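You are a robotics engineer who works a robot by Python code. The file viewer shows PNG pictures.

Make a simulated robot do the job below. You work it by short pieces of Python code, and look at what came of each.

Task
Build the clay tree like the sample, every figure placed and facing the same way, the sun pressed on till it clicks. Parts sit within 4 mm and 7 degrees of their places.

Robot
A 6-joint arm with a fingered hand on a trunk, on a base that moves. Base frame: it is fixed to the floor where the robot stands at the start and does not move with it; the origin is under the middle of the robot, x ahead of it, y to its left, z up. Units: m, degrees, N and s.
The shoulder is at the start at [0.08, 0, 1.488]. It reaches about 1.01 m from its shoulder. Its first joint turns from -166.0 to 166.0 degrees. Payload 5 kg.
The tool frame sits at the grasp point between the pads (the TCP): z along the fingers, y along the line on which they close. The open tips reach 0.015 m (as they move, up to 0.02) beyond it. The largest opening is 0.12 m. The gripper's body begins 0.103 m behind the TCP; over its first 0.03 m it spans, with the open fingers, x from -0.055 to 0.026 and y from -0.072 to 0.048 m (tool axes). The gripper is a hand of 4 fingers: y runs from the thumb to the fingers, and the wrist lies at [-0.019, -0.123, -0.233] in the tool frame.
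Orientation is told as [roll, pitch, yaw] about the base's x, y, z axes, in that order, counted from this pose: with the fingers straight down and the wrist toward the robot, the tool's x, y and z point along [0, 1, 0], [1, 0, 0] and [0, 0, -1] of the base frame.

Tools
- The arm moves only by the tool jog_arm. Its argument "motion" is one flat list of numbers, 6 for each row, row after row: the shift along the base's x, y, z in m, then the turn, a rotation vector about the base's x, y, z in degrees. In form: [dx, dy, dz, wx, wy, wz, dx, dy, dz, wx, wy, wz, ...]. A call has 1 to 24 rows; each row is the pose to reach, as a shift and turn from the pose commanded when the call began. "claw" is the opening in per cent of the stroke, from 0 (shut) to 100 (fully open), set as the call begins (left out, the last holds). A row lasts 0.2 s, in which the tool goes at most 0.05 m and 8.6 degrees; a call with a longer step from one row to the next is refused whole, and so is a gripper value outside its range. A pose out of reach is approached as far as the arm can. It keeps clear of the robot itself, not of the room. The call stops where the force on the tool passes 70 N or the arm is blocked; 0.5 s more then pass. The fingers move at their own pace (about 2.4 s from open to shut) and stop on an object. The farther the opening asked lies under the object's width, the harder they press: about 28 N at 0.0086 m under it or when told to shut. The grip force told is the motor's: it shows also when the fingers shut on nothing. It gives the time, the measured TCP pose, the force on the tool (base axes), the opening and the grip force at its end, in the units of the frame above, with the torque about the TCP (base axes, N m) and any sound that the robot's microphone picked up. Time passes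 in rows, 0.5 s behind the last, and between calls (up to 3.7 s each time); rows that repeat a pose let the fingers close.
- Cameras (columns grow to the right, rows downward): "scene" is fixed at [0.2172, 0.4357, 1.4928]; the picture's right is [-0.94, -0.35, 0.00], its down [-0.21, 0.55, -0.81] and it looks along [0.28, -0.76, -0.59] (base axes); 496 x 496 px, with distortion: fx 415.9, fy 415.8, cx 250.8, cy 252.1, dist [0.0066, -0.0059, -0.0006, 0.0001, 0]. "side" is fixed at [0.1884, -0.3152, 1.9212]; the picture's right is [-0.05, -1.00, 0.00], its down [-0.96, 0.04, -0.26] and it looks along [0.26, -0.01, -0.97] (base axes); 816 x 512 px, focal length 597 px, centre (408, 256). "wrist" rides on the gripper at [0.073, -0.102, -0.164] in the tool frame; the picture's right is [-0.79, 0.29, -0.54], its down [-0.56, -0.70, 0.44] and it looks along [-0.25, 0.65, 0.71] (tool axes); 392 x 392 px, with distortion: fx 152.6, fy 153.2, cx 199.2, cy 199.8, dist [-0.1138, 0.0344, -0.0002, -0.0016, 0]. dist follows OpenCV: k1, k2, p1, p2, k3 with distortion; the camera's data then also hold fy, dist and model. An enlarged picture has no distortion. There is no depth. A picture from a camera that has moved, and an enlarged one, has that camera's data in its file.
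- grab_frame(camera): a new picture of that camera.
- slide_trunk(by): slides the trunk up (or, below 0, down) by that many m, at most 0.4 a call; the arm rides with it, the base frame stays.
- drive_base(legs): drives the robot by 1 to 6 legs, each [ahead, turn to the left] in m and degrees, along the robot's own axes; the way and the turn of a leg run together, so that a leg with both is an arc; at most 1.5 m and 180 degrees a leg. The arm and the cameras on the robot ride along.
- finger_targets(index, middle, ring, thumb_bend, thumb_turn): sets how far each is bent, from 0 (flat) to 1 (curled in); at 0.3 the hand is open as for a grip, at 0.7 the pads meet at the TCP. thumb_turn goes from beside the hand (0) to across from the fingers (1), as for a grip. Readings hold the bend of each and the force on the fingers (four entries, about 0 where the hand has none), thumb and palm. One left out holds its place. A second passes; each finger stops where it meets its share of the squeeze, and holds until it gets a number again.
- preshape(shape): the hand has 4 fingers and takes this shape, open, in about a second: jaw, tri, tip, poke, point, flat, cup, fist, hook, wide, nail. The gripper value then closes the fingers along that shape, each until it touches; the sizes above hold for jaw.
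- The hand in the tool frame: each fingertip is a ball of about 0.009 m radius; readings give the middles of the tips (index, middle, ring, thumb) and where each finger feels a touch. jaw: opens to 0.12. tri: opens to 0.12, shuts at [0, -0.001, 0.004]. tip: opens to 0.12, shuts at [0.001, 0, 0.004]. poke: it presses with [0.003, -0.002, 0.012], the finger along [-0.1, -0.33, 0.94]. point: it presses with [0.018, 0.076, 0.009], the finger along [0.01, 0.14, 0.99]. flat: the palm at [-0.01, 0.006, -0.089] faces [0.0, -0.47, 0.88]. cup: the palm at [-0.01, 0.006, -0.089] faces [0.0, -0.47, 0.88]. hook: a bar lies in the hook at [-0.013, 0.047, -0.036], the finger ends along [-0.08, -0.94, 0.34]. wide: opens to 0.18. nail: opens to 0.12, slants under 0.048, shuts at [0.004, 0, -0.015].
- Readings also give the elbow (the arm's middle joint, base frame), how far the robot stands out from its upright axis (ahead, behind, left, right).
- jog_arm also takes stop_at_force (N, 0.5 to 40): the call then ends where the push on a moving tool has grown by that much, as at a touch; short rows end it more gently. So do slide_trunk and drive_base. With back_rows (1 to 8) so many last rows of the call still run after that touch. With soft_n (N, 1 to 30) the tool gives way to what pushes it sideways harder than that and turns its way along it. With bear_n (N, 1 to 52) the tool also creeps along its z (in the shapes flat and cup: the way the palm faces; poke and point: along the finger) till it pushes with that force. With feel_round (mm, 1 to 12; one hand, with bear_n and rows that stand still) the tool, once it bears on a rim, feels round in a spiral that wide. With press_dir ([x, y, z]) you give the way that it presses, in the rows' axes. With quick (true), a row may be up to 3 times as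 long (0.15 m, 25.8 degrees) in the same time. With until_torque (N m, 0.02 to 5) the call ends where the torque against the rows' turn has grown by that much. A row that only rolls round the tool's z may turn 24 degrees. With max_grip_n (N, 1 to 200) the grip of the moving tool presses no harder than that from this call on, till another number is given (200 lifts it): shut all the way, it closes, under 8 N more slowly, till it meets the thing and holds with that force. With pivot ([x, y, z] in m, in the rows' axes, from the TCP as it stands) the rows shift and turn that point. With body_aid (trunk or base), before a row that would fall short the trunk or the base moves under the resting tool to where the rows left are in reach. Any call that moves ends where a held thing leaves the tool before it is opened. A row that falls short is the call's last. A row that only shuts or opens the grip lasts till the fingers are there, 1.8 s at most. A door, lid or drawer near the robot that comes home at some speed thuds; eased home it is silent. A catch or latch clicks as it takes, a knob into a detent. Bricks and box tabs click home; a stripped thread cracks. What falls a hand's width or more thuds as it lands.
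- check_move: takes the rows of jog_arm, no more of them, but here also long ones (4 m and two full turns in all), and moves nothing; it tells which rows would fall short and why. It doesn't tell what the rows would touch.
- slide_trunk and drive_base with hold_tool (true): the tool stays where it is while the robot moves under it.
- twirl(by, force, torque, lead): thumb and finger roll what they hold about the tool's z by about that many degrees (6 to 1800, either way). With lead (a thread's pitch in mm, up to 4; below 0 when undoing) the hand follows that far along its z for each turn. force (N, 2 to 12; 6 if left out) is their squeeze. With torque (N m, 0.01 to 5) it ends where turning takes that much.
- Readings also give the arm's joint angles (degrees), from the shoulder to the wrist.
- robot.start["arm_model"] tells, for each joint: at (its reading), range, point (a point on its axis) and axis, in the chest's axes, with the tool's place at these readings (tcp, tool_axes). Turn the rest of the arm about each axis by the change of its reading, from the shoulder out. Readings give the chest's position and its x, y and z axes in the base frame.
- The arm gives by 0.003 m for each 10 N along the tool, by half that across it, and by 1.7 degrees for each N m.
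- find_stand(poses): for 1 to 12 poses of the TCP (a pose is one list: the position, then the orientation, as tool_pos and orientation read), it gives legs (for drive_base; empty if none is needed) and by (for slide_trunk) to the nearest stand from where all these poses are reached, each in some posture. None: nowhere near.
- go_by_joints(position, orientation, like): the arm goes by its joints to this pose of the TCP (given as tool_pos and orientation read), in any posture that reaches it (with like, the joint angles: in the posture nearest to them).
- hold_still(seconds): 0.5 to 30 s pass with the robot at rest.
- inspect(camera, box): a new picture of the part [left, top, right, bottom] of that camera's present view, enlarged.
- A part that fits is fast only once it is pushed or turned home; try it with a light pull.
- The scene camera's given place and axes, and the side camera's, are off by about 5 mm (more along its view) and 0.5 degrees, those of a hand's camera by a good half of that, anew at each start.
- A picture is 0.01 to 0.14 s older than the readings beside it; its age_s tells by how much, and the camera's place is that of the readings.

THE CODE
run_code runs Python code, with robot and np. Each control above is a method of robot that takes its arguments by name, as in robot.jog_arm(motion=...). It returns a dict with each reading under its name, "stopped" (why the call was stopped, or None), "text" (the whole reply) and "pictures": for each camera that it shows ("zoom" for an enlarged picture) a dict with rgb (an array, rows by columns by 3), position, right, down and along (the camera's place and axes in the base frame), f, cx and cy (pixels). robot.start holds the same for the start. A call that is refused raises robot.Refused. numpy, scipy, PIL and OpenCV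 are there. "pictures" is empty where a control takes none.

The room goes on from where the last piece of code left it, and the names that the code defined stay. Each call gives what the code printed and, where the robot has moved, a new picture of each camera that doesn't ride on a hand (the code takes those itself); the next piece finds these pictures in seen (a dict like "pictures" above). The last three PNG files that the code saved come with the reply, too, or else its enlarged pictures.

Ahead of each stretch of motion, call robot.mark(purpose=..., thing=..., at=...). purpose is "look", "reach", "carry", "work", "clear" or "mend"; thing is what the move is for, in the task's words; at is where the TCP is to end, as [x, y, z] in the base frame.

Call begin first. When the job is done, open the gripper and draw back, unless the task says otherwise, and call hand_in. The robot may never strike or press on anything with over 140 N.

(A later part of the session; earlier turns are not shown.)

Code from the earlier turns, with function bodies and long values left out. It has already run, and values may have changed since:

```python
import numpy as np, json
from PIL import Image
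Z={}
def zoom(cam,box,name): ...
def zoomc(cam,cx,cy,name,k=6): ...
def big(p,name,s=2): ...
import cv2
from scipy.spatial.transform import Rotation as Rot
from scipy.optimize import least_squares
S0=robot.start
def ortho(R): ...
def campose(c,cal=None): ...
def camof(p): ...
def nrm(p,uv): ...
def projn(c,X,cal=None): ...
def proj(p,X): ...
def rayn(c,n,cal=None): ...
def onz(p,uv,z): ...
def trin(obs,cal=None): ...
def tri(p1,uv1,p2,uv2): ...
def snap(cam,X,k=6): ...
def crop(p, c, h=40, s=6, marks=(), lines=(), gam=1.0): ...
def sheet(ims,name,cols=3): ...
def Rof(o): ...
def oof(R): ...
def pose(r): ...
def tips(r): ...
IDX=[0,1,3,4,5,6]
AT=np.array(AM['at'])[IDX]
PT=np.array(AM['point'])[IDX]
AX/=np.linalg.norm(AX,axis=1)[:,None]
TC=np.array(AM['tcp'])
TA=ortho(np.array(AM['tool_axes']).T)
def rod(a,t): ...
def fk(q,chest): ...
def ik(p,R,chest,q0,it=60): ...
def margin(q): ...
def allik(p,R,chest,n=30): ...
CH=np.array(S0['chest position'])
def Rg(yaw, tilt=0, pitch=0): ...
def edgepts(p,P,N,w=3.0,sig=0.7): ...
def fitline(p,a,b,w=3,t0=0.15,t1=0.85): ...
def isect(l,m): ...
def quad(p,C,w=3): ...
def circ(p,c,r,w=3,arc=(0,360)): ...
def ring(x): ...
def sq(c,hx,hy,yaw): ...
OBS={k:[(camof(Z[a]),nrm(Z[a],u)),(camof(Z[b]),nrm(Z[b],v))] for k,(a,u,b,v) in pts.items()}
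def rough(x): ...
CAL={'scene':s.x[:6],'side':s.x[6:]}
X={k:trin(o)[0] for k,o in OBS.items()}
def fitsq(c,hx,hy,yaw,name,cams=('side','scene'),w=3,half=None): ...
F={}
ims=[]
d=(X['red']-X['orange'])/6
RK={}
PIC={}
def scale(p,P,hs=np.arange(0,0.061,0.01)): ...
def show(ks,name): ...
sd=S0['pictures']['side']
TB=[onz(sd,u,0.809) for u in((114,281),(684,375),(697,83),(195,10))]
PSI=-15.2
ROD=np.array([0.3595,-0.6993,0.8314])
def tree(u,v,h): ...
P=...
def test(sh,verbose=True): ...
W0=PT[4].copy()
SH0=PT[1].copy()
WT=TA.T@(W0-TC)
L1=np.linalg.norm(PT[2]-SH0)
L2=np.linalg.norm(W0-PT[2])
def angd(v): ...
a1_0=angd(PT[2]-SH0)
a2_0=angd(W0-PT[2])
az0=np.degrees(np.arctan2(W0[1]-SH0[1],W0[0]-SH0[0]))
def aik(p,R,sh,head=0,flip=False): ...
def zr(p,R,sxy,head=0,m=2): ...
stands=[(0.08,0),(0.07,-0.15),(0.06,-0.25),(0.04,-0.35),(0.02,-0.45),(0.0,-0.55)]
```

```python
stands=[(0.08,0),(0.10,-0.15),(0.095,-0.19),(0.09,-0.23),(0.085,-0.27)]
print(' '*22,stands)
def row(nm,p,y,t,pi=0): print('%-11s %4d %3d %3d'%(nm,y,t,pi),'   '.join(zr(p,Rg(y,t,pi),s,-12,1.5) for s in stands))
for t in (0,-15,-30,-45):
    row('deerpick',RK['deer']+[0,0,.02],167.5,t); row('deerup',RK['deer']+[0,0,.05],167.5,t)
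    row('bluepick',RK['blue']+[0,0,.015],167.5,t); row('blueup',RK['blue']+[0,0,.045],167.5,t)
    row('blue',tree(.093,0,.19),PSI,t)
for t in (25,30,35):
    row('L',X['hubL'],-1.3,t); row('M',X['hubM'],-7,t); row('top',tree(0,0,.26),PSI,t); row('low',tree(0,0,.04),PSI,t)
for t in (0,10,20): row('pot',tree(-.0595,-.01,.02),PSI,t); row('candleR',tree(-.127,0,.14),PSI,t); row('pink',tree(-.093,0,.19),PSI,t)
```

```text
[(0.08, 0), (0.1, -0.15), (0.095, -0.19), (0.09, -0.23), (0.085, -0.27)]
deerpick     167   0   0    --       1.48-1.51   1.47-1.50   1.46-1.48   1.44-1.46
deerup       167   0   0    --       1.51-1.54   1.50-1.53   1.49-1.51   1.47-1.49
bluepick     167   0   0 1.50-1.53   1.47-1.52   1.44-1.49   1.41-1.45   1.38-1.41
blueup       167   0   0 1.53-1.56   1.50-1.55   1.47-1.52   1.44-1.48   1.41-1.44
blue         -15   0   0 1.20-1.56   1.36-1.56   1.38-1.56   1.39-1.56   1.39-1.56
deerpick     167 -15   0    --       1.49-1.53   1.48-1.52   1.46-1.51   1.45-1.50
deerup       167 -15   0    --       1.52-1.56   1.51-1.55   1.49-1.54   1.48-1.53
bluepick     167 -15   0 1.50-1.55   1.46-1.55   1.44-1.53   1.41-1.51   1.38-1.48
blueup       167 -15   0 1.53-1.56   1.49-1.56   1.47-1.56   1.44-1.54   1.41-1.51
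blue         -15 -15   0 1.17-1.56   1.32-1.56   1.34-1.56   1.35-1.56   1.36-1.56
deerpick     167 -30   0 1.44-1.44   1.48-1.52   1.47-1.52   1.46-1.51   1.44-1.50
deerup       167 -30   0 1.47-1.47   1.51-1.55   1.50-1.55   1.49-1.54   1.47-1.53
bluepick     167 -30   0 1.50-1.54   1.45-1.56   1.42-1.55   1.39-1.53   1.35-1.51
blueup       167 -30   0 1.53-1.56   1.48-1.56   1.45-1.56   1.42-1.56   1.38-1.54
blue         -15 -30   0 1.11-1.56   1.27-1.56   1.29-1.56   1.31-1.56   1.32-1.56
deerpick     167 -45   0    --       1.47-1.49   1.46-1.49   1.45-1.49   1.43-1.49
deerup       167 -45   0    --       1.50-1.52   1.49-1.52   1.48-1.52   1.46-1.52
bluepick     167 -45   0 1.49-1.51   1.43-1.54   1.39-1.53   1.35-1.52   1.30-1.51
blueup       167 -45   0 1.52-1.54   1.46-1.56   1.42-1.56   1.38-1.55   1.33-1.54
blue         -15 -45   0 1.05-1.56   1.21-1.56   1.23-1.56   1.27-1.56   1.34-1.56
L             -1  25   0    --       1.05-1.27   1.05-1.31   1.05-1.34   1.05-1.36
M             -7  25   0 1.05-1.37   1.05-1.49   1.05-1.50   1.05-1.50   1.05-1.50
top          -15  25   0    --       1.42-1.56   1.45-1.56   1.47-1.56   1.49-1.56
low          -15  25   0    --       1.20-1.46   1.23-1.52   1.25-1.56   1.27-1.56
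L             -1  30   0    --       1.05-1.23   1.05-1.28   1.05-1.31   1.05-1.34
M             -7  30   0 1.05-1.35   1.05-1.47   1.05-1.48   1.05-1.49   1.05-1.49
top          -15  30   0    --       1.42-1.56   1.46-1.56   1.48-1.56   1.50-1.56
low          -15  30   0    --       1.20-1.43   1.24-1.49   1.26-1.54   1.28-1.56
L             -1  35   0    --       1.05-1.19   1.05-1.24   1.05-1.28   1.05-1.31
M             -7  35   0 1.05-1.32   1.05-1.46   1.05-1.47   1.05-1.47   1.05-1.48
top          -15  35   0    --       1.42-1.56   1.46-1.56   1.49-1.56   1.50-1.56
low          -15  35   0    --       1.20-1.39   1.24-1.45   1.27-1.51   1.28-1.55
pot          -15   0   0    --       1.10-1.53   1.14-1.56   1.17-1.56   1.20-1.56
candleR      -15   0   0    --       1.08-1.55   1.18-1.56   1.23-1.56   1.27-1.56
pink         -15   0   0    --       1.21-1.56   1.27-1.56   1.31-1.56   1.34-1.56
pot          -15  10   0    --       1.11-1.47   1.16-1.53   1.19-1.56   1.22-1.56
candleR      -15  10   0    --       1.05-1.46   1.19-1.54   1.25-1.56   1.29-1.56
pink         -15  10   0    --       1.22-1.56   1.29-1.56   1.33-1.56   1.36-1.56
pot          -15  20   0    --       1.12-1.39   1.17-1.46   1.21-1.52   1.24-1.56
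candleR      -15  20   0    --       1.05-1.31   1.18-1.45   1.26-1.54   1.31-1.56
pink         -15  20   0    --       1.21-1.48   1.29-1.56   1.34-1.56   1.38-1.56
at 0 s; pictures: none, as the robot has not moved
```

```python
LOG=[]; ST={'r':S0,'cmd':(np.array([0.2220,-0.4877,1.0503]),Rof([0,0,0]))}
def rec(r,quiet=False):
    ST['r']=r; LOG.append(({k:v for k,v in r.items() if k!='pictures'},ST['cmd']))
    if not quiet:
        p,R=pose(r); c,Rc=ST['cmd']
        print('t',r['clock'],'stop',r['stopped'],'p',p,'o',r['orientation'],'p-cmd mm',((p-c)*1e3).round(1),'F',r['wrist_force'],'w',r['gripper_width'],'g',r['grasp_force'],'q',r['joint angles'],'chest',r['chest position'])
        extra=[l for l in r['text'].split('\n') if l.split(':')[0] not in S0 and not l.startswith('at ')]
        if extra: print('   ',extra)
    return r
def shoulder(r=None):
    r=r or ST['r']; h=r['robot x, y, heading'][2]; c=np.array(r['chest position'])
    return c+0.08*np.array([np.cos(np.radians(h)),np.sin(np.radians(h)),0]),h
def path(wps,step=0.04,astep=7.0,start=None,blend=0.03,ease=True):
    # wps: list of (p,R); corners rounded; returns list of poses, one per row
    from scipy.spatial.transform import Slerp
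    from scipy.ndimage import gaussian_filter1d
    W=[start or ST['cmd']]+[(np.array(p,float),R) for p,R in wps]
    c=[0]
    for (a,Ra),(b,Rb) in zip(W,W[1:]):
        c.append(c[-1]+max(np.linalg.norm(b-a)/step,np.degrees(Rot.from_matrix(Rb@Ra.T).magnitude())/astep,1e-3))
    c=np.array(c); sl=Slerp(c,Rot.from_matrix([R for _,R in W])); Pw=np.array([p for p,_ in W])
    tot=c[-1]; n=int(np.ceil(tot+(1.0 if ease and tot>1.5 else 0)-1e-6)); n=max(n,1)
    v=np.ones(n)
    if ease and n>2: v[0]=v[-1]=0.5
    s=np.minimum(np.cumsum(v)/v.sum()*tot,tot)
    def at(x): return np.array([np.interp(x,c,Pw[:,k]) for k in range(3)])
    out=[]
    for x in s:
        h=min(blend/step,x,tot-x)
        out.append((np.mean([at(x+e) for e in np.linspace(-h,h,9)],0),sl(x).as_matrix()))
    return out
def rows(poses,start=None):
    c,Rc=start or ST['cmd']
    return [float(x) for p,R in poses for x in np.r_[p-c,np.degrees(Rot.from_matrix(R@Rc.T).as_rotvec())]]
def audit(poses,dz=0):
    sh,h=shoulder(); sh=sh+[0,0,dz]; qs=[aik(p,R,sh,h) for p,R in poses]
    if any(q is None for q in qs): print('OUT OF REACH at',[i for i,q in enumerate(qs) if q is None]); return False
    qs=np.array(qs); m=min(margin(q) for q in qs)
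    print('rows',len(poses),'margin %.1f'%m,'qmin',qs.min(0).round(),'qmax',qs.max(0).round(),'maxstep',np.abs(np.diff(qs,axis=0)).max().round() if len(qs)>1 else 0)
    return m>0
def run(poses,quiet=False,**kw):
    r=None
    for i in range(0,len(poses),24):
        ch=poses[i:i+24]
        r=robot.jog_arm(motion=rows(ch),**kw)
        ST['cmd']=ch[-1] if not r['stopped'] else pose(r)
        rec(r,quiet)
        if r['stopped']: break
    return r
def go(wps,step=0.04,astep=7.0,blend=0.03,**kw):
    ps=path(wps,step,astep,blend=blend)
    if not audit(ps): raise Exception('path not reachable')
    return run(ps,**kw)
hov=np.r_[RK['pot'][:2],0.92]
ps=path([(hov,Rg(-12.5))]); audit(ps)
print(robot.check_move(motion=rows(ps))['text'])
robot.mark(purpose='reach',thing='pot',at=hov.tolist())
r=rec(robot.preshape(shape='tip')); print(r['fingertips'],r['bend'])
r=run(ps,claw=42); print(r['text'])
```

```text
rows 11 margin 2.1 qmin [  45.   11.   93.   20. -113.  -66.] qmax [ 86.  22. 104.  41. -74. -33.] maxstep 5.0
every row is in reach
fingertips at the last pose, as now bent (base frame): [[0.599, -0.344, 0.916], [0.595, -0.366, 0.915], [0.591, -0.388, 0.92], [0.464, -0.323, 0.918]]
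t 0.9 stop None p [ 0.2214 -0.4874  1.0503] o [0.0, 0.0, 0.1] p-cmd mm [-0.6  0.3  0. ] F [-0.7, -0.1, -0.7] w 0.116 g 0.1 q [87.9, 24.0, 0.0, 98.8, 41.3, -114.4, -67.3] chest [0.0, -0.0009, 1.4884]
[[-0.0005, 0.0636, 0.0054], [-0.0117, -0.0041, -0.0496], [-0.0329, -0.0081, -0.0631], [-0.0006, -0.0702, 0.0018]] [0.32, 0.9, 0.94, 0.3, 0.97]
t 4.0 stop None p [ 0.5318 -0.3372  0.9195] o [0.2, -0.1, -12.6] p-cmd mm [ 0.8  0.1 -0.5] F [0.5, 0.4, -0.1] w 0.0484 g 0.1 q [45.3, 12.5, 0.0, 92.9, 20.0, -74.0, -32.8] chest [0.0004, -0.0006, 1.4884]
    ["joints allow a turn about the tool's z of: [180.0, -110.0]"]
clock: 4.0
tool_pos: [0.5318, -0.3372, 0.9195]
orientation: [0.2, -0.1, -12.6]
wrist_force: [0.5, 0.4, -0.1]
wrist_torque: [0.03, -0.02, -0.01]
gripper_width: 0.0484
grasp_force: 0.1
shape: tip
bend: [0.52, 0.93, 0.95, 0.55, 1.0]
finger forces: [0.0, 0.1, 0.1, 0.0, 0.0, 0.0]
fingertips: [[-0.0001, 0.0343, 0.0056], [-0.0122, -0.0043, -0.0552], [-0.0335, -0.0084, -0.0648], [-0.0004, -0.0349, 0.0027]]
joint angles: [45.3, 12.5, 0.0, 92.9, 20.0, -74.0, -32.8]
elbow: [0.169, -0.0882, 1.0984]
joints allow a turn about the tool's z of: [180.0, -110.0]
trunk travel left (down, up): [-0.767, 0.073]
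robot x, y, heading: [0.0013, -0.0031, -0.0]
stands out: [0.594, 0.296, 0.338, 0.401]
chest position: [0.0004, -0.0006, 1.4884]
chest axes: [[1.0, 0.0, -0.0002], [0.0, 1.0, 0.0], [0.0002, 0.0, 1.0]]
at 4 s; pictures: scene, side
```

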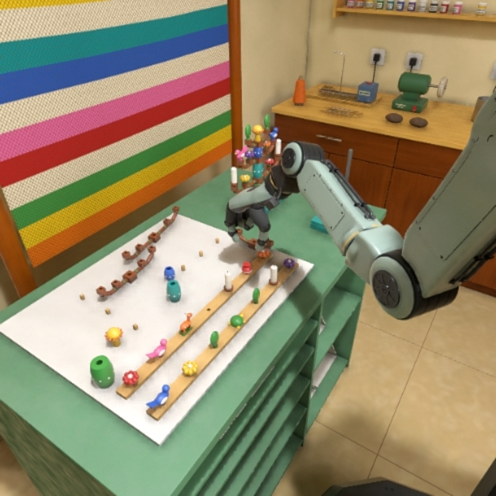

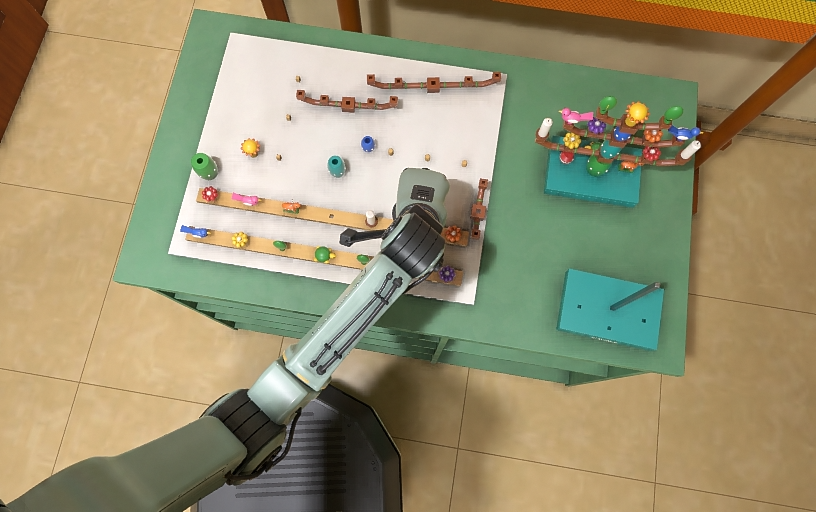

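```python
HP=[]
def handpics(tag=None):
    r=ST['r']; p,R=pose(r)
    d={'r':r,'cmd':ST['cmd'],'tag':tag}
    d['tipc']=snap('scene',p); d['tips']=snap('side',p)
    d['plate']=snap('side',p+R@np.array([-0.012,-0.01,-0.14]))
    d['platec']=snap('scene',p+R@np.array([-0.012,-0.01,-0.12]))
    d['wrist']=robot.grab_frame(camera='wrist')['pictures']['wrist']
    HP.append(d); return d
d=handpics('hover0'); T=tips(ST['r'])
a=snap('scene',pose(ST['r'])[0]+[0,0,.04],4.5)
crop(a,(248,248),248,2,marks=proj(a,T)).save('a.png')
crop(d['plate'],(408,256),(408,256),1).save('b.png')
Image.fromarray(d['wrist']['rgb']).resize((784,784),Image.LANCZOS).save('c.png')
print(d['wrist']['position'])
```

```text
[ 0.4483 -0.2429  1.0815]
at 4 s; pictures: a.png, b.png, c.png
```

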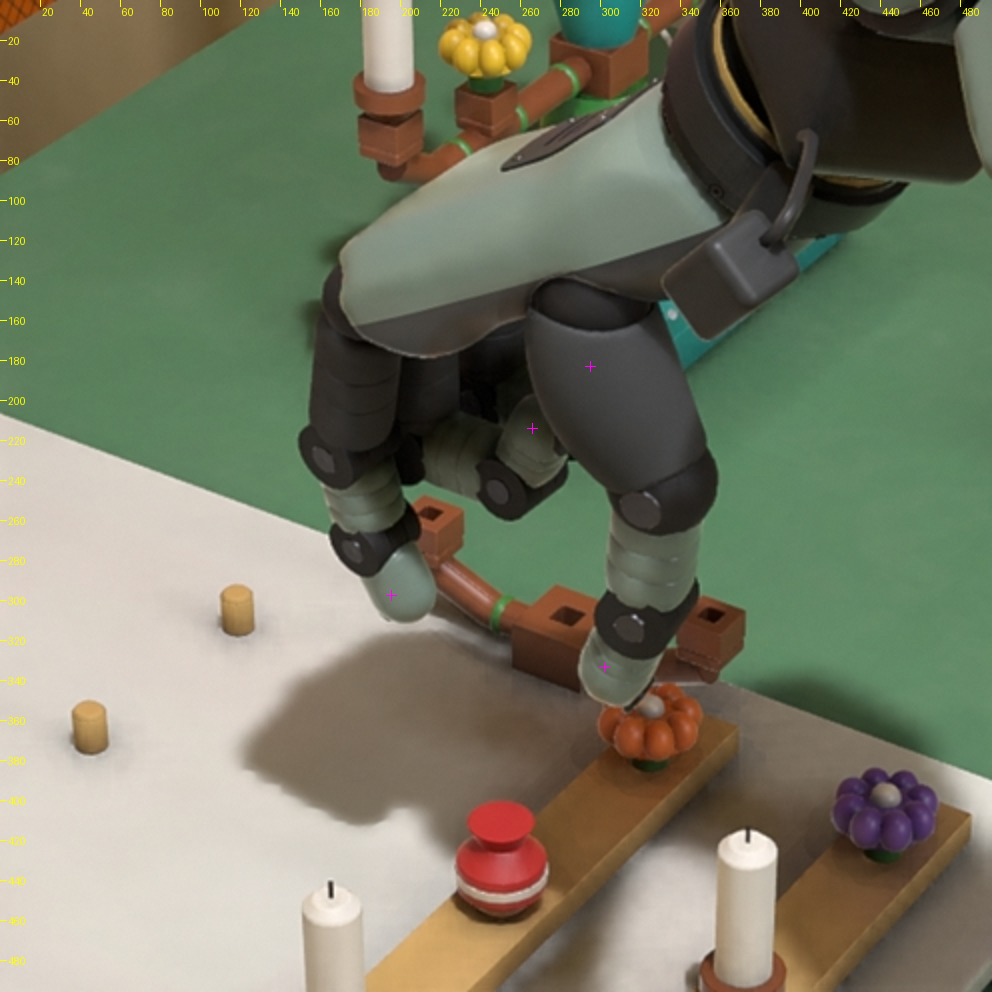

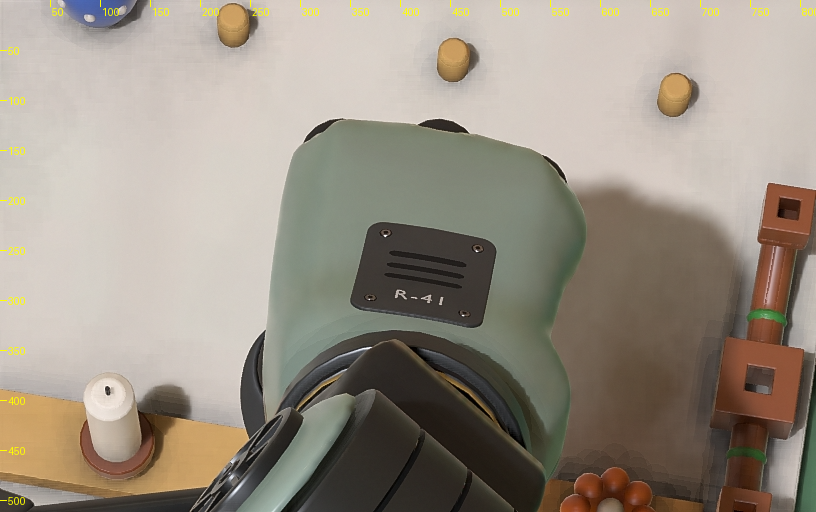

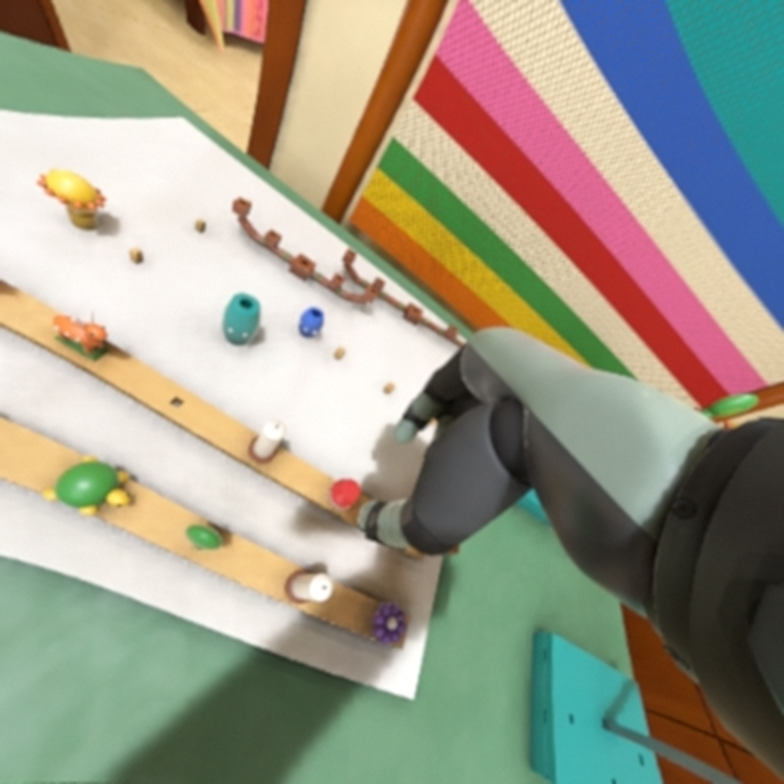

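```python
robot.mark(purpose='reach',thing='pot',at=hov.tolist())
r=rec(robot.drive_base(legs=[[0,-90],[0.165,0],[0.03,78]],hold_tool=True)); print(r['text'])
```

```text
t 32.2 stop None p [ 0.5339 -0.3248  0.9187] o [-0.3, 0.0, -11.2] p-cmd mm [ 2.9 12.5 -1.3] F [1.0, -0.5, 0.3] w 0.0484 g 0.1 q [8.4, -5.3, 0.0, 114.1, 5.0, -72.2, -8.4] chest [0.0166, -0.1903, 1.4875]
clock: 32.2
tool_pos: [0.5339, -0.3248, 0.9187]
orientation: [-0.3, 0.0, -11.2]
wrist_force: [1.0, -0.5, 0.3]
wrist_torque: [-0.02, -0.03, 0.02]
gripper_width: 0.0484
grasp_force: 0.1
shape: tip
bend: [0.52, 0.93, 0.95, 0.55, 1.0]
finger forces: [0.0, 0.0, 0.1, 0.1, 0.0, 0.1]
fingertips: [[-0.0001, 0.0343, 0.0056], [-0.0125, -0.0043, -0.0563], [-0.0335, -0.0084, -0.0648], [-0.0004, -0.0349, 0.0027]]
joint angles: [8.4, -5.3, 0.0, 114.1, 5.0, -72.2, -8.4]
elbow: [0.095, -0.2089, 1.0776]
trunk travel left (down, up): [-0.767, 0.073]
robot x, y, heading: [0.0172, -0.1892, -11.2]
stands out: [0.596, 0.296, 0.338, 0.338]
chest position: [0.0166, -0.1903, 1.4875]
chest axes: [[0.9809, -0.1947, 0.0], [0.1947, 0.9809, 0.0001], [0.0, -0.0001, 1.0]]
at 32 s; pictures: scene, side
```

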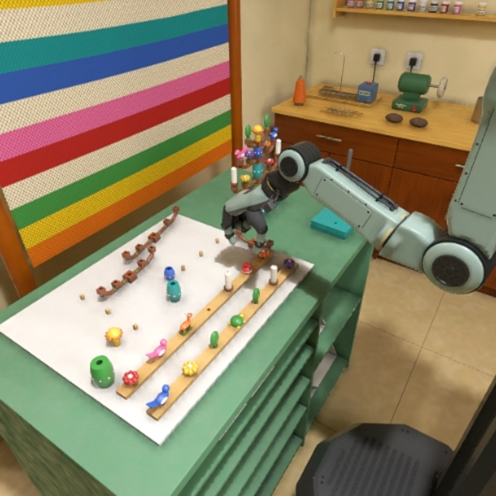

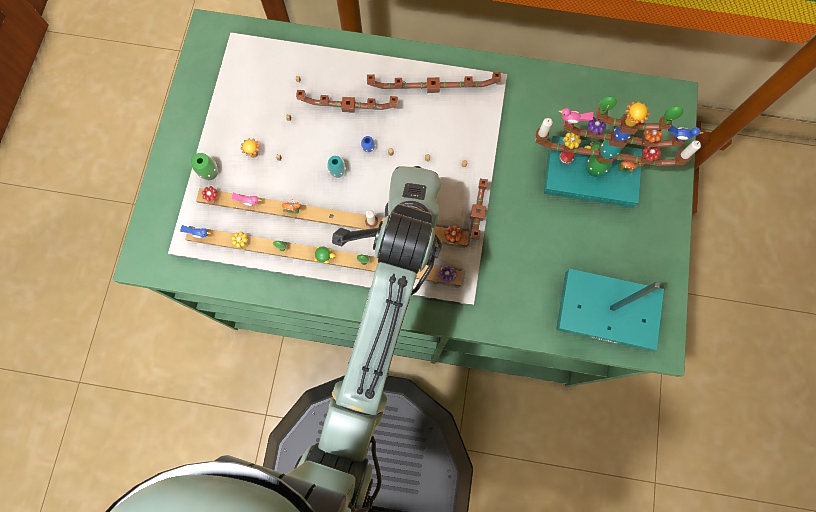

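```python
def fkr(r):
    q=np.array(r['joint angles'])[IDX]; A=ortho(np.array(r['chest axes']).T)
    p,R,_,_=fk(q,np.zeros(3)); return A@p+np.array(r['chest position']),A@R
for r,c in [(S0,None)]+LOG:
    p,R=pose(r); p2,R2=fkr(r); print(p,(p2-p)*1e3,oof(R2),r['orientation'])
d=handpics('hover1')
p,R=pose(ST['r']); ST['cmd']=(p,R)
ims=[]
for d in HP:
    T=tips(d['r'])
    for i in (0,3):
        u=proj(d['tipc'],T[i]); o,_=campose('scene'); rr=0.009*d['tipc']['f']/np.linalg.norm(T[i]-o)
        ims.append(crop(d['tipc'],u,40,4,marks=[u],lines=[ring([u[0],u[1],rr])]))
sheet(ims,'a',4)
sheet([crop(Z['h0s'],(488,325),(80,65),3),crop(HP[0]['plate'],(425,275),(80,65),3),crop(HP[1]['plate'],(425,275),(80,65),3)],'b',3)
sheet([crop(d['platec'],(248,230),(120,80),3) for d in HP],'c',2)
```

```text
[ 0.2215 -0.4873  1.0503] [ 1.0321 -1.2136  0.4887] [-0.0126  0.0179  0.0048] [0.0, 0.0, 0.1]
[ 0.2214 -0.4874  1.0503] [ 0.0804 -1.3614  0.4887] [-0.0126  0.0179 -0.0952] [0.0, 0.0, 0.1]
[ 0.5318 -0.3372  0.9195] [-0.4704  0.1162 -0.0005] [  0.2053  -0.0823 -12.538 ] [0.2, -0.1, -12.6]
[ 0.5339 -0.3248  0.9187] [ 0.67    0.5019 -0.4931] [ -0.2991   0.0781 -11.2801] [-0.3, 0.0, -11.2]
at 32 s; pictures: a.png, b.png, c.png
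```

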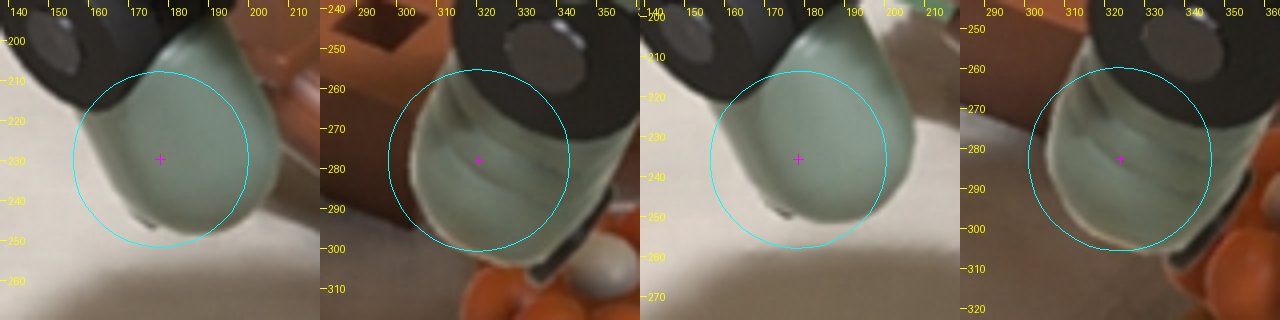

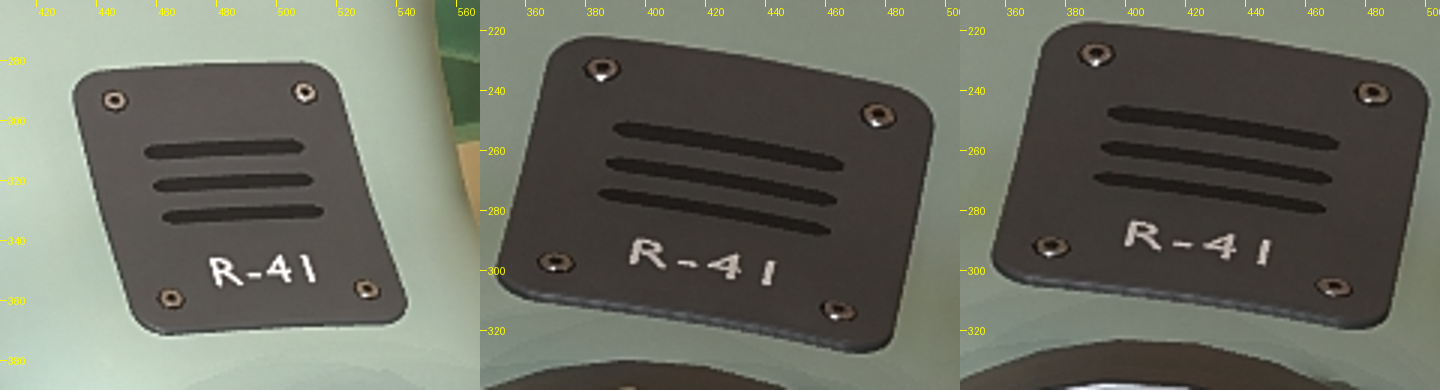

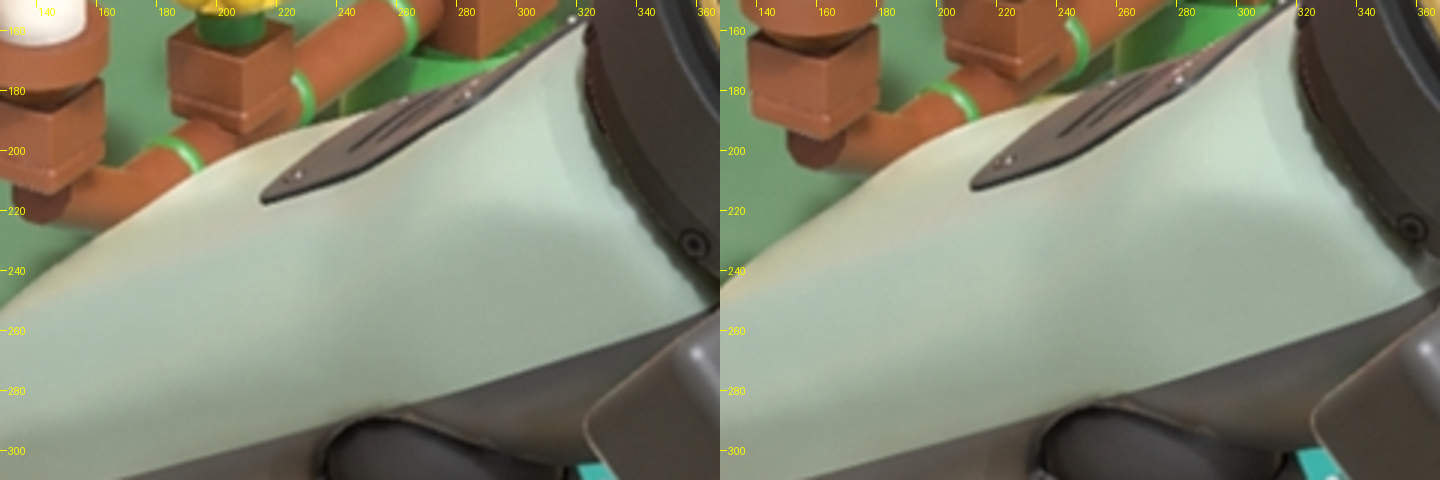

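```python
for r,w in [(S0,S0['pictures']['wrist'])]+[(d['r'],d['wrist']) for d in HP]+[(ST['r'],robot.grab_frame(camera='wrist')['pictures']['wrist'])]:
    p,R=pose(r); print(R.T@(w['position']-p), (np.array([w[k] for k in('right','down','along')])@R).ravel())
r=robot.grab_frame(camera='wrist'); print(r['text'], r.keys())
w=HP[1]['wrist']; p,R=pose(ST['r'])
WM0=(np.array([0.073,-0.102,-0.164]),ortho(np.array([w[k] for k in('right','down','along')])@R))
WK=np.array([[w['f'],0,w['cx']],[0,w['fy'],w['cy']],[0,0,1.]]); WD=w['dist']
CAL['wrist']=np.zeros(6)
def wpose(pR,cal=None):
    d=(cal or CAL)['wrist']; p,R=pR
    return p+R@(WM0[0]+d[:3]), WM0[1]@Rot.from_rotvec(d[3:]).as_matrix().T@R.T
def wprojn(pR,Xw,cal=None):
    o,Rc=wpose(pR,cal); q=(np.asarray(Xw)-o)@Rc.T; return q[...,:2]/q[...,2:3]
def wpix(n): return cv2.projectPoints(np.r_[n,1.][None],np.zeros(3),np.zeros(3),WK,WD)[0].ravel()
def wund(uv): return cv2.undistortPointsIter(np.array(uv,float).reshape(1,1,2),WK,WD,None,None,(3,100,1e-9)).ravel()
def wsnap(Xw,k=6,pR=None):
    pR=pR or pose(ST['r']); n=wprojn(pR,Xw); u,v=wpix(n); s=int(392/k)
    l=int(np.clip(round(u-s/2),0,392-s));t=int(np.clip(round(v-s/2),0,392-s))
    p=robot.inspect(camera='wrist',box=[l,t,l+s,t+s])['pictures']['zoom']; p['pR']=pR; return p
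def wproj(p,Xw): return wprojn(p['pR'],Xw)*p['f']+np.array([p['cx'],p['cy']])
XS={k:trin(o)[0] for k,o in F.items()}
ims=[];WP={}
T=tips(ST['r'])
for k,P_ in [(k,XS[k]) for k in('rackhole','purple','hubMh','hubLh','M0','hL','hR','hF')]+[('idx',T[0]),('thb',T[3])]:
    p=wsnap(P_); WP[k]=p; u=wproj(p,P_); print(k,u,p['f'],p['cx'],p['cy'],p['along'])
    ims.append(crop(p,u,50,3,marks=[u]))
sheet(ims,'a',5)
```

```text
[ 0.0728 -0.1003 -0.1629] [-0.7893  0.2878 -0.5424 -0.5594 -0.7013  0.442  -0.253   0.6522  0.7145]
[ 0.0744 -0.1018 -0.1619] [-0.7888  0.2881 -0.5429 -0.5601 -0.7011  0.4415 -0.2535  0.6523  0.7144]
[ 0.0747 -0.1008 -0.1636] [-0.7901  0.2874 -0.5415 -0.5582 -0.7021  0.442  -0.2532  0.6515  0.7152]
[ 0.0747 -0.1008 -0.1636] [-0.7901  0.2874 -0.5415 -0.5582 -0.7021  0.442  -0.2532  0.6515  0.7152]
taken dict_keys(['stopped', 'text', 'taken', 'pictures'])
rackhole [204.4305 195.5468] 803.8 781.1 191.6 [ 0.5892 -0.3786 -0.7139]
purple [195.6827 187.6684] 783.9 181.1 -446.1 [ 0.5892 -0.3786 -0.7139]
hubMh [201.8173 202.9125] 838.1 427.2 589.1 [ 0.5892 -0.3786 -0.7139]
hubLh [189.3175 203.7003] 882.6 102.7 454.2 [ 0.5892 -0.3786 -0.7139]
M0 [198.6377 199.0092] 788.6 583.5 744.9 [ 0.5892 -0.3786 -0.7139]
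hL [199.0649 254.3813] 815.6 -343.7 -734.9 [ 0.5892 -0.3786 -0.7139]
hR [181.2196 369.8151] 828.7 -569.5 -747.8 [ 0.5892 -0.3786 -0.7139]
hF [174.4917 437.1442] 824.6 -492.5 -745.5 [ 0.5892 -0.3786 -0.7139]
idx [195.4991 192.3024] 906.6 175.3 112.7 [ 0.5892 -0.3786 -0.7139]
thb [197.0935 191.8111] 871.0 259.4 -132.3 [ 0.5892 -0.3786 -0.7139]
at 32 s; pictures: a.png
```

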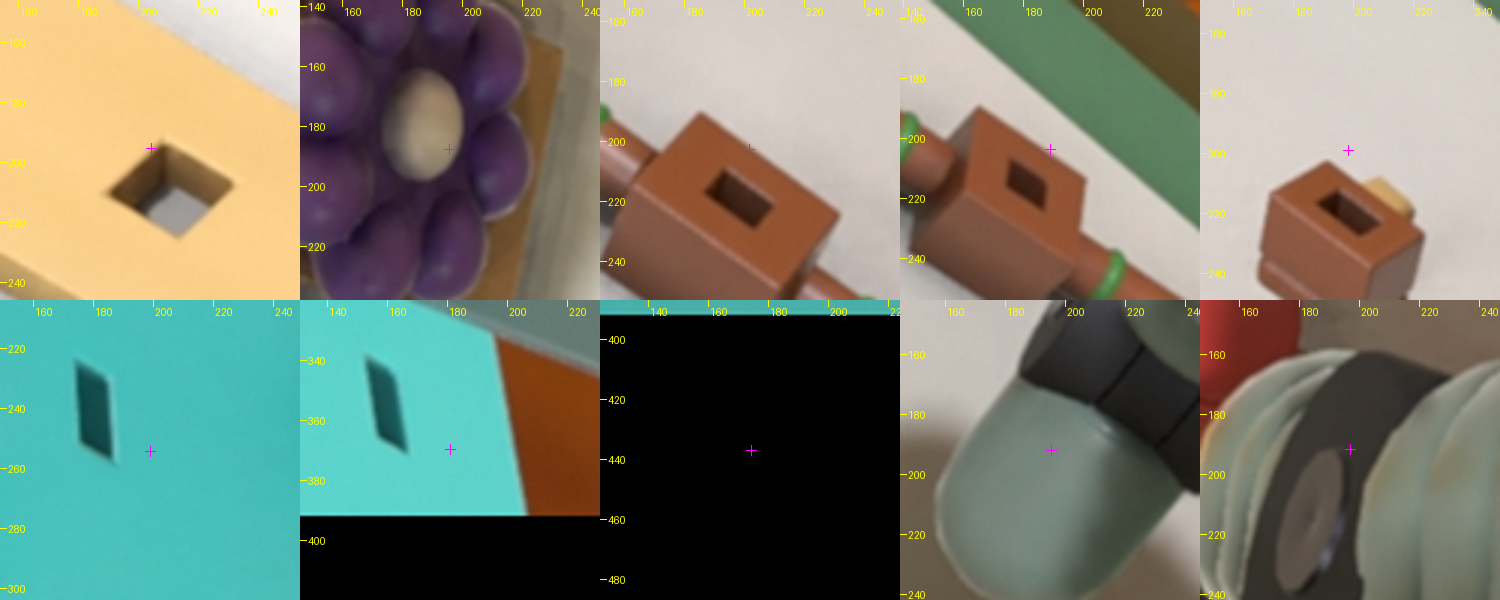

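```python
def darkc(p,c,r=4):
    # centre of a small dark spot
    a=p['rgb'].astype(float).mean(2); c=np.array(c,float)
    for _ in range(4):
        yy,xx=np.mgrid[int(c[1])-r-1:int(c[1])+r+2,int(c[0])-r-1:int(c[0])+r+2]
        m=np.hypot(xx+.5-c[0],yy+.5-c[1])<=r; v=a[yy,xx]; w_=np.maximum(np.percentile(v[m],60)-v,0)*m
        c=np.array([(w_*(xx+.5)).sum(),(w_*(yy+.5)).sum()])/w_.sum()
    return c
POSES=[S0,HP[0]['r'],HP[1]['r']]; WCP=[S0['pictures']['wrist'],HP[0]['wrist'],HP[1]['wrist']]
HOBS=[] # (pose index, hand point name, cam, n, sigma px-normalised)
def addscrews(i,p,uvs):
    for k,u in enumerate(uvs):
        if u is not None: HOBS.append((i,'sc%d'%k,camof(p),nrm(p,u),0.7/p['f']))
addscrews(0,Z['h0s'],[(446,293.5),(509.5,290.5),(530,356),(465,359.3)])
addscrews(1,HP[0]['plate'],[(385.7,233),(477.5,248.3),(464.3,313.3),(370.3,297.3)])
addscrews(2,HP[1]['plate'],[(390.3,227.7),(482.3,241),(469.3,305.7),(375.3,292)])
HOBS+=[(0,'sc0','scene',nrm(Z['h0c'],(330,13)),1.5/2080),(1,'sc0','scene',nrm(HP[0]['platec'],(225.5,209)),1.5/2515),(2,'sc0','scene',nrm(HP[1]['platec'],(222.5,204)),1.5/2515),
       (1,'sc3','scene',nrm(HP[0]['platec'],(282,182)),1.5/2515),(2,'sc3','scene',nrm(HP[1]['platec'],(279,177)),1.5/2515),
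       (1,'bolt','scene',nrm(HP[0]['platec'],(359,231)),1./2515),(2,'bolt','scene',nrm(HP[1]['platec'],(358.5,226)),1./2515)]
HOBS=[h for h in HOBS if h[1]!='bolt']
TOBS=[] # (pose index, point in tool frame, cam, n, sigma)
ft=lambda i,j:np.array(POSES[i]['fingertips'][j])
TOBS+=[(0,ft(0,0),'scene',nrm(Z['h0c'],(107,301)),2.5/2080),(0,ft(0,3),'scene',nrm(Z['h0c'],(418,340)),2.5/2080),(0,ft(0,0),'side',nrm(Z['h0s'],(331,160)),3/1900),(0,ft(0,3),'side',nrm(Z['h0s'],(378,473)),3/1900),
 (1,ft(1,0),'scene',nrm(HP[0]['tipc'],(185.5,226.5)),2.5/2515),(1,ft(1,3),'scene',nrm(HP[0]['tipc'],(326,280)),2.5/2515),
 (2,ft(2,0),'scene',nrm(HP[1]['tipc'],(185,229.5)),2.5/2515),(2,ft(2,3),'scene',nrm(HP[1]['tipc'],(328.5,282)),2.5/2515),
 (2,ft(2,0),'wrist',nrm(WP['idx'],(190,209)),3/900)]
WOBS=[(2,k,nrm(WP[k],u),1.0/800) for k,u in {'rackhole':(210.7,208.7),'hubMh':(198.5,219),'hubLh':(181.3,215.5),'M0':(199,220.3),'hL':(180.5,241),'hR':(160,355)}.items()]
WOBS.append((2,'purple',nrm(WP['purple'],(186.5,179.5)),2/800))
for k in('syel','sred','spur'): F.pop(k,None)
OB2=dict(F)
for k in('syel','sred','spur','greentop','tealtop'): OB2[k]=OBS[k]
SG={k:(0.35/3000 if k in F and k not in('red','yellow','orange','purple','rodtop') else 1.2/2500) for k in OB2}
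EQ=[['hL','hR','hF'],['hubLh','hubMh','hubSh'],['L0','L3','M0','M3'],['L1','L2','M1','M2'],['S0','S1'],['red','yellow','orange','purple']]
HPT={'sc0':np.array([-.002,-.005,-.135]),'sc1':np.array([-.024,-.005,-.135]),'sc2':np.array([-.024,-.025,-.148]),'sc3':np.array([-.002,-.025,-.148])}
def wtool(w):
    Rc=ortho(np.array([w[k] for k in('right','down','along')])); R=Rc.T@WM0[1]
    return w['position']-R@WM0[0],R
def BA(verbose=True):
    global CAL,XS,PE
    ks=list(OB2); hs=list(HPT); nP=len(POSES)
    base=[pose(r) for r in POSES]; fks=[fkr(r) for r in POSES]; wts=[wtool(w) for w in WCP]
    x0=np.r_[CAL['scene'],CAL['side'],CAL['wrist'],np.zeros(6),np.ravel([trin(OB2[k])[0] for k in ks]),np.ravel([HPT[k] for k in hs]),np.zeros(6*nP)]
    def un(x):
        cal={'scene':x[:6],'side':x[6:12],'wrist':x[12:18]}; wb=x[18:24]; o=24
        Xs=dict(zip(ks,x[o:o+3*len(ks)].reshape(-1,3))); o+=3*len(ks)
        H=dict(zip(hs,x[o:o+3*len(hs)].reshape(-1,3))); o+=3*len(hs)
        dp=x[o:].reshape(-1,6); Ps=[(b[0]+d[:3],Rot.from_rotvec(d[3:]).as_matrix()@b[1]) for b,d in zip(base,dp)]
        return cal,wb,Xs,H,Ps
    def res(x,parts=False):
        cal,wb,Xs,H,Ps=un(x); G={}
        cp={c:campose(c,cal) for c in('scene','side')}
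        def pj(c,X): q=cp[c][1]@(X-cp[c][0]); return q[:2]/q[2]
        G['static']=np.ravel([(pj(c,Xs[k])-n)/SG[k] for k in ks for c,n in OB2[k]])
        G['eq']=np.ravel([ (Xs[g[i]][2]-np.mean([Xs[j][2] for j in g]))/0.00015 for g in EQ for i in range(len(g))])
        G['rod']=((Xs['rodtop']-(Xs['hL']+Xs['hR'])/2)[:2]@np.array([0.262,0.965]))[None]/0.0003
        G['hand']=np.ravel([(pj(c,Ps[i][0]+Ps[i][1]@H[k])-n)/s for i,k,c,n,s in HOBS])
        G['tips']=np.ravel([((wprojn(Ps[i],Ps[i][0]+Ps[i][1]@t,cal) if c=='wrist' else pj(c,Ps[i][0]+Ps[i][1]@t))-n)/s for i,t,c,n,s in TOBS])
        G['wrist']=np.ravel([(wprojn(Ps[i],Xs[k],cal)-n)/s for i,k,n,s in WOBS])
        rv=lambda A,B:Rot.from_matrix(A@B.T).as_rotvec()
        G['tool']=np.ravel([np.r_[(P_[0]-b[0])/0.0007,rv(P_[1],b[1])/0.0015] for P_,b in zip(Ps,base)])
        G['fk']=np.ravel([np.r_[(P_[0]-b[0])/0.0008,rv(P_[1],b[1])/0.0015] for P_,b in zip(Ps,fks)])
        G['wt']=np.ravel([np.r_[(P_[0]+P_[1]@wb[:3]-b[0])/0.0007,(rv(P_[1],b[1])+P_[1]@wb[3:])/0.0015] for P_,b in zip(Ps,wts)])
        G['prior']=np.r_[x[0:3]/.005,x[3:6]/.009,x[6:9]/.005,x[9:12]/.009,x[12:15]/.003,x[15:18]/.005,wb[:3]/.0005,wb[3:]/.002]
        return G if parts else np.concatenate(list(G.values()))
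    s=least_squares(res,x0,x_scale=0.001,loss='soft_l1',f_scale=2,max_nfev=40)
    CAL,wb,XS,H,PE=un(s.x); HPT.update(H)
    if verbose:
        for k,v in res(s.x,True).items(): print(k,'rms %.2f'%np.sqrt((v**2).mean()), v.round(1) if k in('tips','wrist') else '')
        print(CAL,wb)
        C=np.linalg.inv(s.jac.T@s.jac); sd=np.sqrt(np.diag(C))
        for k in('rackhole','hL','rodtop','hubLh','red'): i=24+3*ks.index(k); print(k,XS[k],'sd mm',sd[i:i+3]*1e3)
BA()
for P_,r,w in zip(PE,POSES,WCP): print((pose(r)[0]-P_[0])*1e3,(fkr(r)[0]-P_[0])*1e3,(wtool(w)[0]-P_[0])*1e3)
print(HPT)
for k,v in XS.items(): print(k,v)
```

```text
static rms 0.23 
eq rms 0.14 
rod rms 0.03 
hand rms 0.15 
tips rms 0.77 [ 0.5 -0.1  0.7 -1.3 -0.5 -0.1 -0.6 -1.3 -0.2  0.9  0.5 -1.2 -0.3  1.   0.2 -1.3 -0.7 -0.1]
wrist rms 0.21 [ 0.4 -0.2  0.1  0.2  0.2 -0.2 -0.4 -0.2 -0.1  0.1  0.1 -0.1  0.1  0.4]
tool rms 0.59 
fk rms 0.52 
wt rms 0.51 
prior rms 0.78 
{'scene': array([ 0.0034,  0.0004,  0.0046,  0.0042, -0.0023,  0.0096]), 'side': array([-0.0006,  0.0006,  0.0061, -0.0001,  0.003 ,  0.0049]), 'wrist': array([ 0.0026, -0.0007, -0.0064, -0.0045, -0.0007, -0.0015])} [ 0.0005  0.0005  0.0005 -0.0005 -0.0006 -0.0009]
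rackhole [ 0.5672 -0.1811  0.8179] sd mm [0.6838 0.8721 0.9058]
hL [ 0.3673 -0.6415  0.8289] sd mm [0.7701 0.9692 0.9098]
rodtop [ 0.3615 -0.7022  1.038 ] sd mm [0.8348 1.0528 1.0195]
hubLh [ 0.8458 -0.3949  0.8257] sd mm [0.9903 1.0187 0.9491]
red [0.6172 0.0536 0.8382] sd mm [1.022  1.1193 0.9811]
[-1.0465  0.5444  0.1174] [-0.0144 -0.6691  0.6062] [ 0.8652  0.2858 -0.8513]
[ 0.3055 -0.6671  0.6643] [-0.165  -0.5509  0.6638] [ 1.0017  0.4696 -1.2277]
[-0.5173 -0.0612 -0.0943] [ 0.1527  0.4407 -0.5873] [ 0.9944  1.3758 -0.5098]
{'sc0': array([-0.0055, -0.0009, -0.1365]), 'sc1': array([-0.0296, -0.0008, -0.1364]), 'sc2': array([-0.0296, -0.0255, -0.1541]), 'sc3': array([-0.0056, -0.0257, -0.1545])}
hL [ 0.3673 -0.6415  0.8289]
hR [ 0.3359 -0.7574  0.829 ]
hF [ 0.3247 -0.6922  0.8289]
rackhole [ 0.5672 -0.1811  0.8179]
hubSh [ 0.5631 -0.4681  0.8257]
hubLh [ 0.8458 -0.3949  0.8257]
hubMh [ 0.808  -0.218   0.8257]
L0 [ 0.8483 -0.2669  0.8497]
L1 [ 0.8472 -0.3229  0.8357]
L2 [ 0.8444 -0.4669  0.8357]
L3 [ 0.8433 -0.5229  0.8498]
M0 [ 0.819  -0.1247  0.8498]
M1 [ 0.8136 -0.1703  0.8357]
M2 [ 0.8024 -0.2657  0.8357]
M3 [ 0.797  -0.3113  0.8498]
S0 [ 0.6139 -0.4789  0.8458]
S1 [ 0.5121 -0.4571  0.8458]
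rodtop [ 0.3615 -0.7022  1.038 ]
red [0.6172 0.0536 0.8382]
yellow [ 0.5224 -0.0079  0.8382]
orange [ 0.5167 -0.4159  0.8382]
purple [ 0.4386 -0.3991  0.8382]
syel [ 0.6558 -0.6331  0.9357]
sred [ 0.6259 -0.774   0.9358]
spur [ 0.6509 -0.6565  1.0042]
greentop [0.6737 0.0642 0.8664]
tealtop [ 0.6634 -0.194   0.8602]
at 32 s; pictures: none, as the robot has not moved
```

```python
ZR=0.8179; ZM=0.8077; ZB=0.8289; RYAW=-12.1
d=(XS['red']-XS['orange'])/6; d[2]=0
for i,k in enumerate(['orange','pot','candleA','empty','deer','pink','red']): RK[k]=np.r_[(XS['orange']+d*i)[:2],ZR]
for i,k in enumerate(['purple','candleB','leafA','turtle','leafB','yellow','blue']): RK[k]=np.r_[(XS['purple']+d*i)[:2],ZR]
PSI=np.degrees(np.arctan2(-(XS['hL']-XS['hR'])[0],(XS['hL']-XS['hR'])[1])); print(PSI)
ROD=np.r_[XS['rodtop'][:2],ZB]
def Rz(a): return Rot.from_euler('z',a,degrees=True).as_matrix()
def hring(P_,r,h,n=40): t=np.linspace(0,2*np.pi,n); return P_+np.c_[r*np.cos(t),r*np.sin(t),np.full(n,h)]*1e-3
def over(k,prof,s=4,hh=60,hc=.015,cams=('side','scene'),extra=()):
    out=[]
    for cam in cams:
        p=PIC[k][cam]; out.append(crop(p,proj(p,RK[k]+[0,0,hc]),hh,s,lines=[proj(p,hring(RK[k],r,h)) for r,h in prof]+[proj(p,RK[k]+np.array(e)*1e-3@Rz(RYAW).T) for e in extra]))
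    return out
ims=over('pot',[(12.5,9),(12.5,13),(8.8,28)])+over('purple',[(15,15),(5.5,0)])+over('turtle',[(15,9)],extra=[[(0,25,8),(0,-30,8)]])
sheet(ims,'a',3)
p=wsnap(RK['pot']+[0,0,.015],6); crop(p,(196,196),196,2,lines=[wproj(p,hring(RK['pot'],r,h)) for r,h in[(12.5,9),(12.5,13),(8.8,28)]]).save('b.png')
```

```text
-15.124784032067893
at 32 s; pictures: a.png, b.png
```

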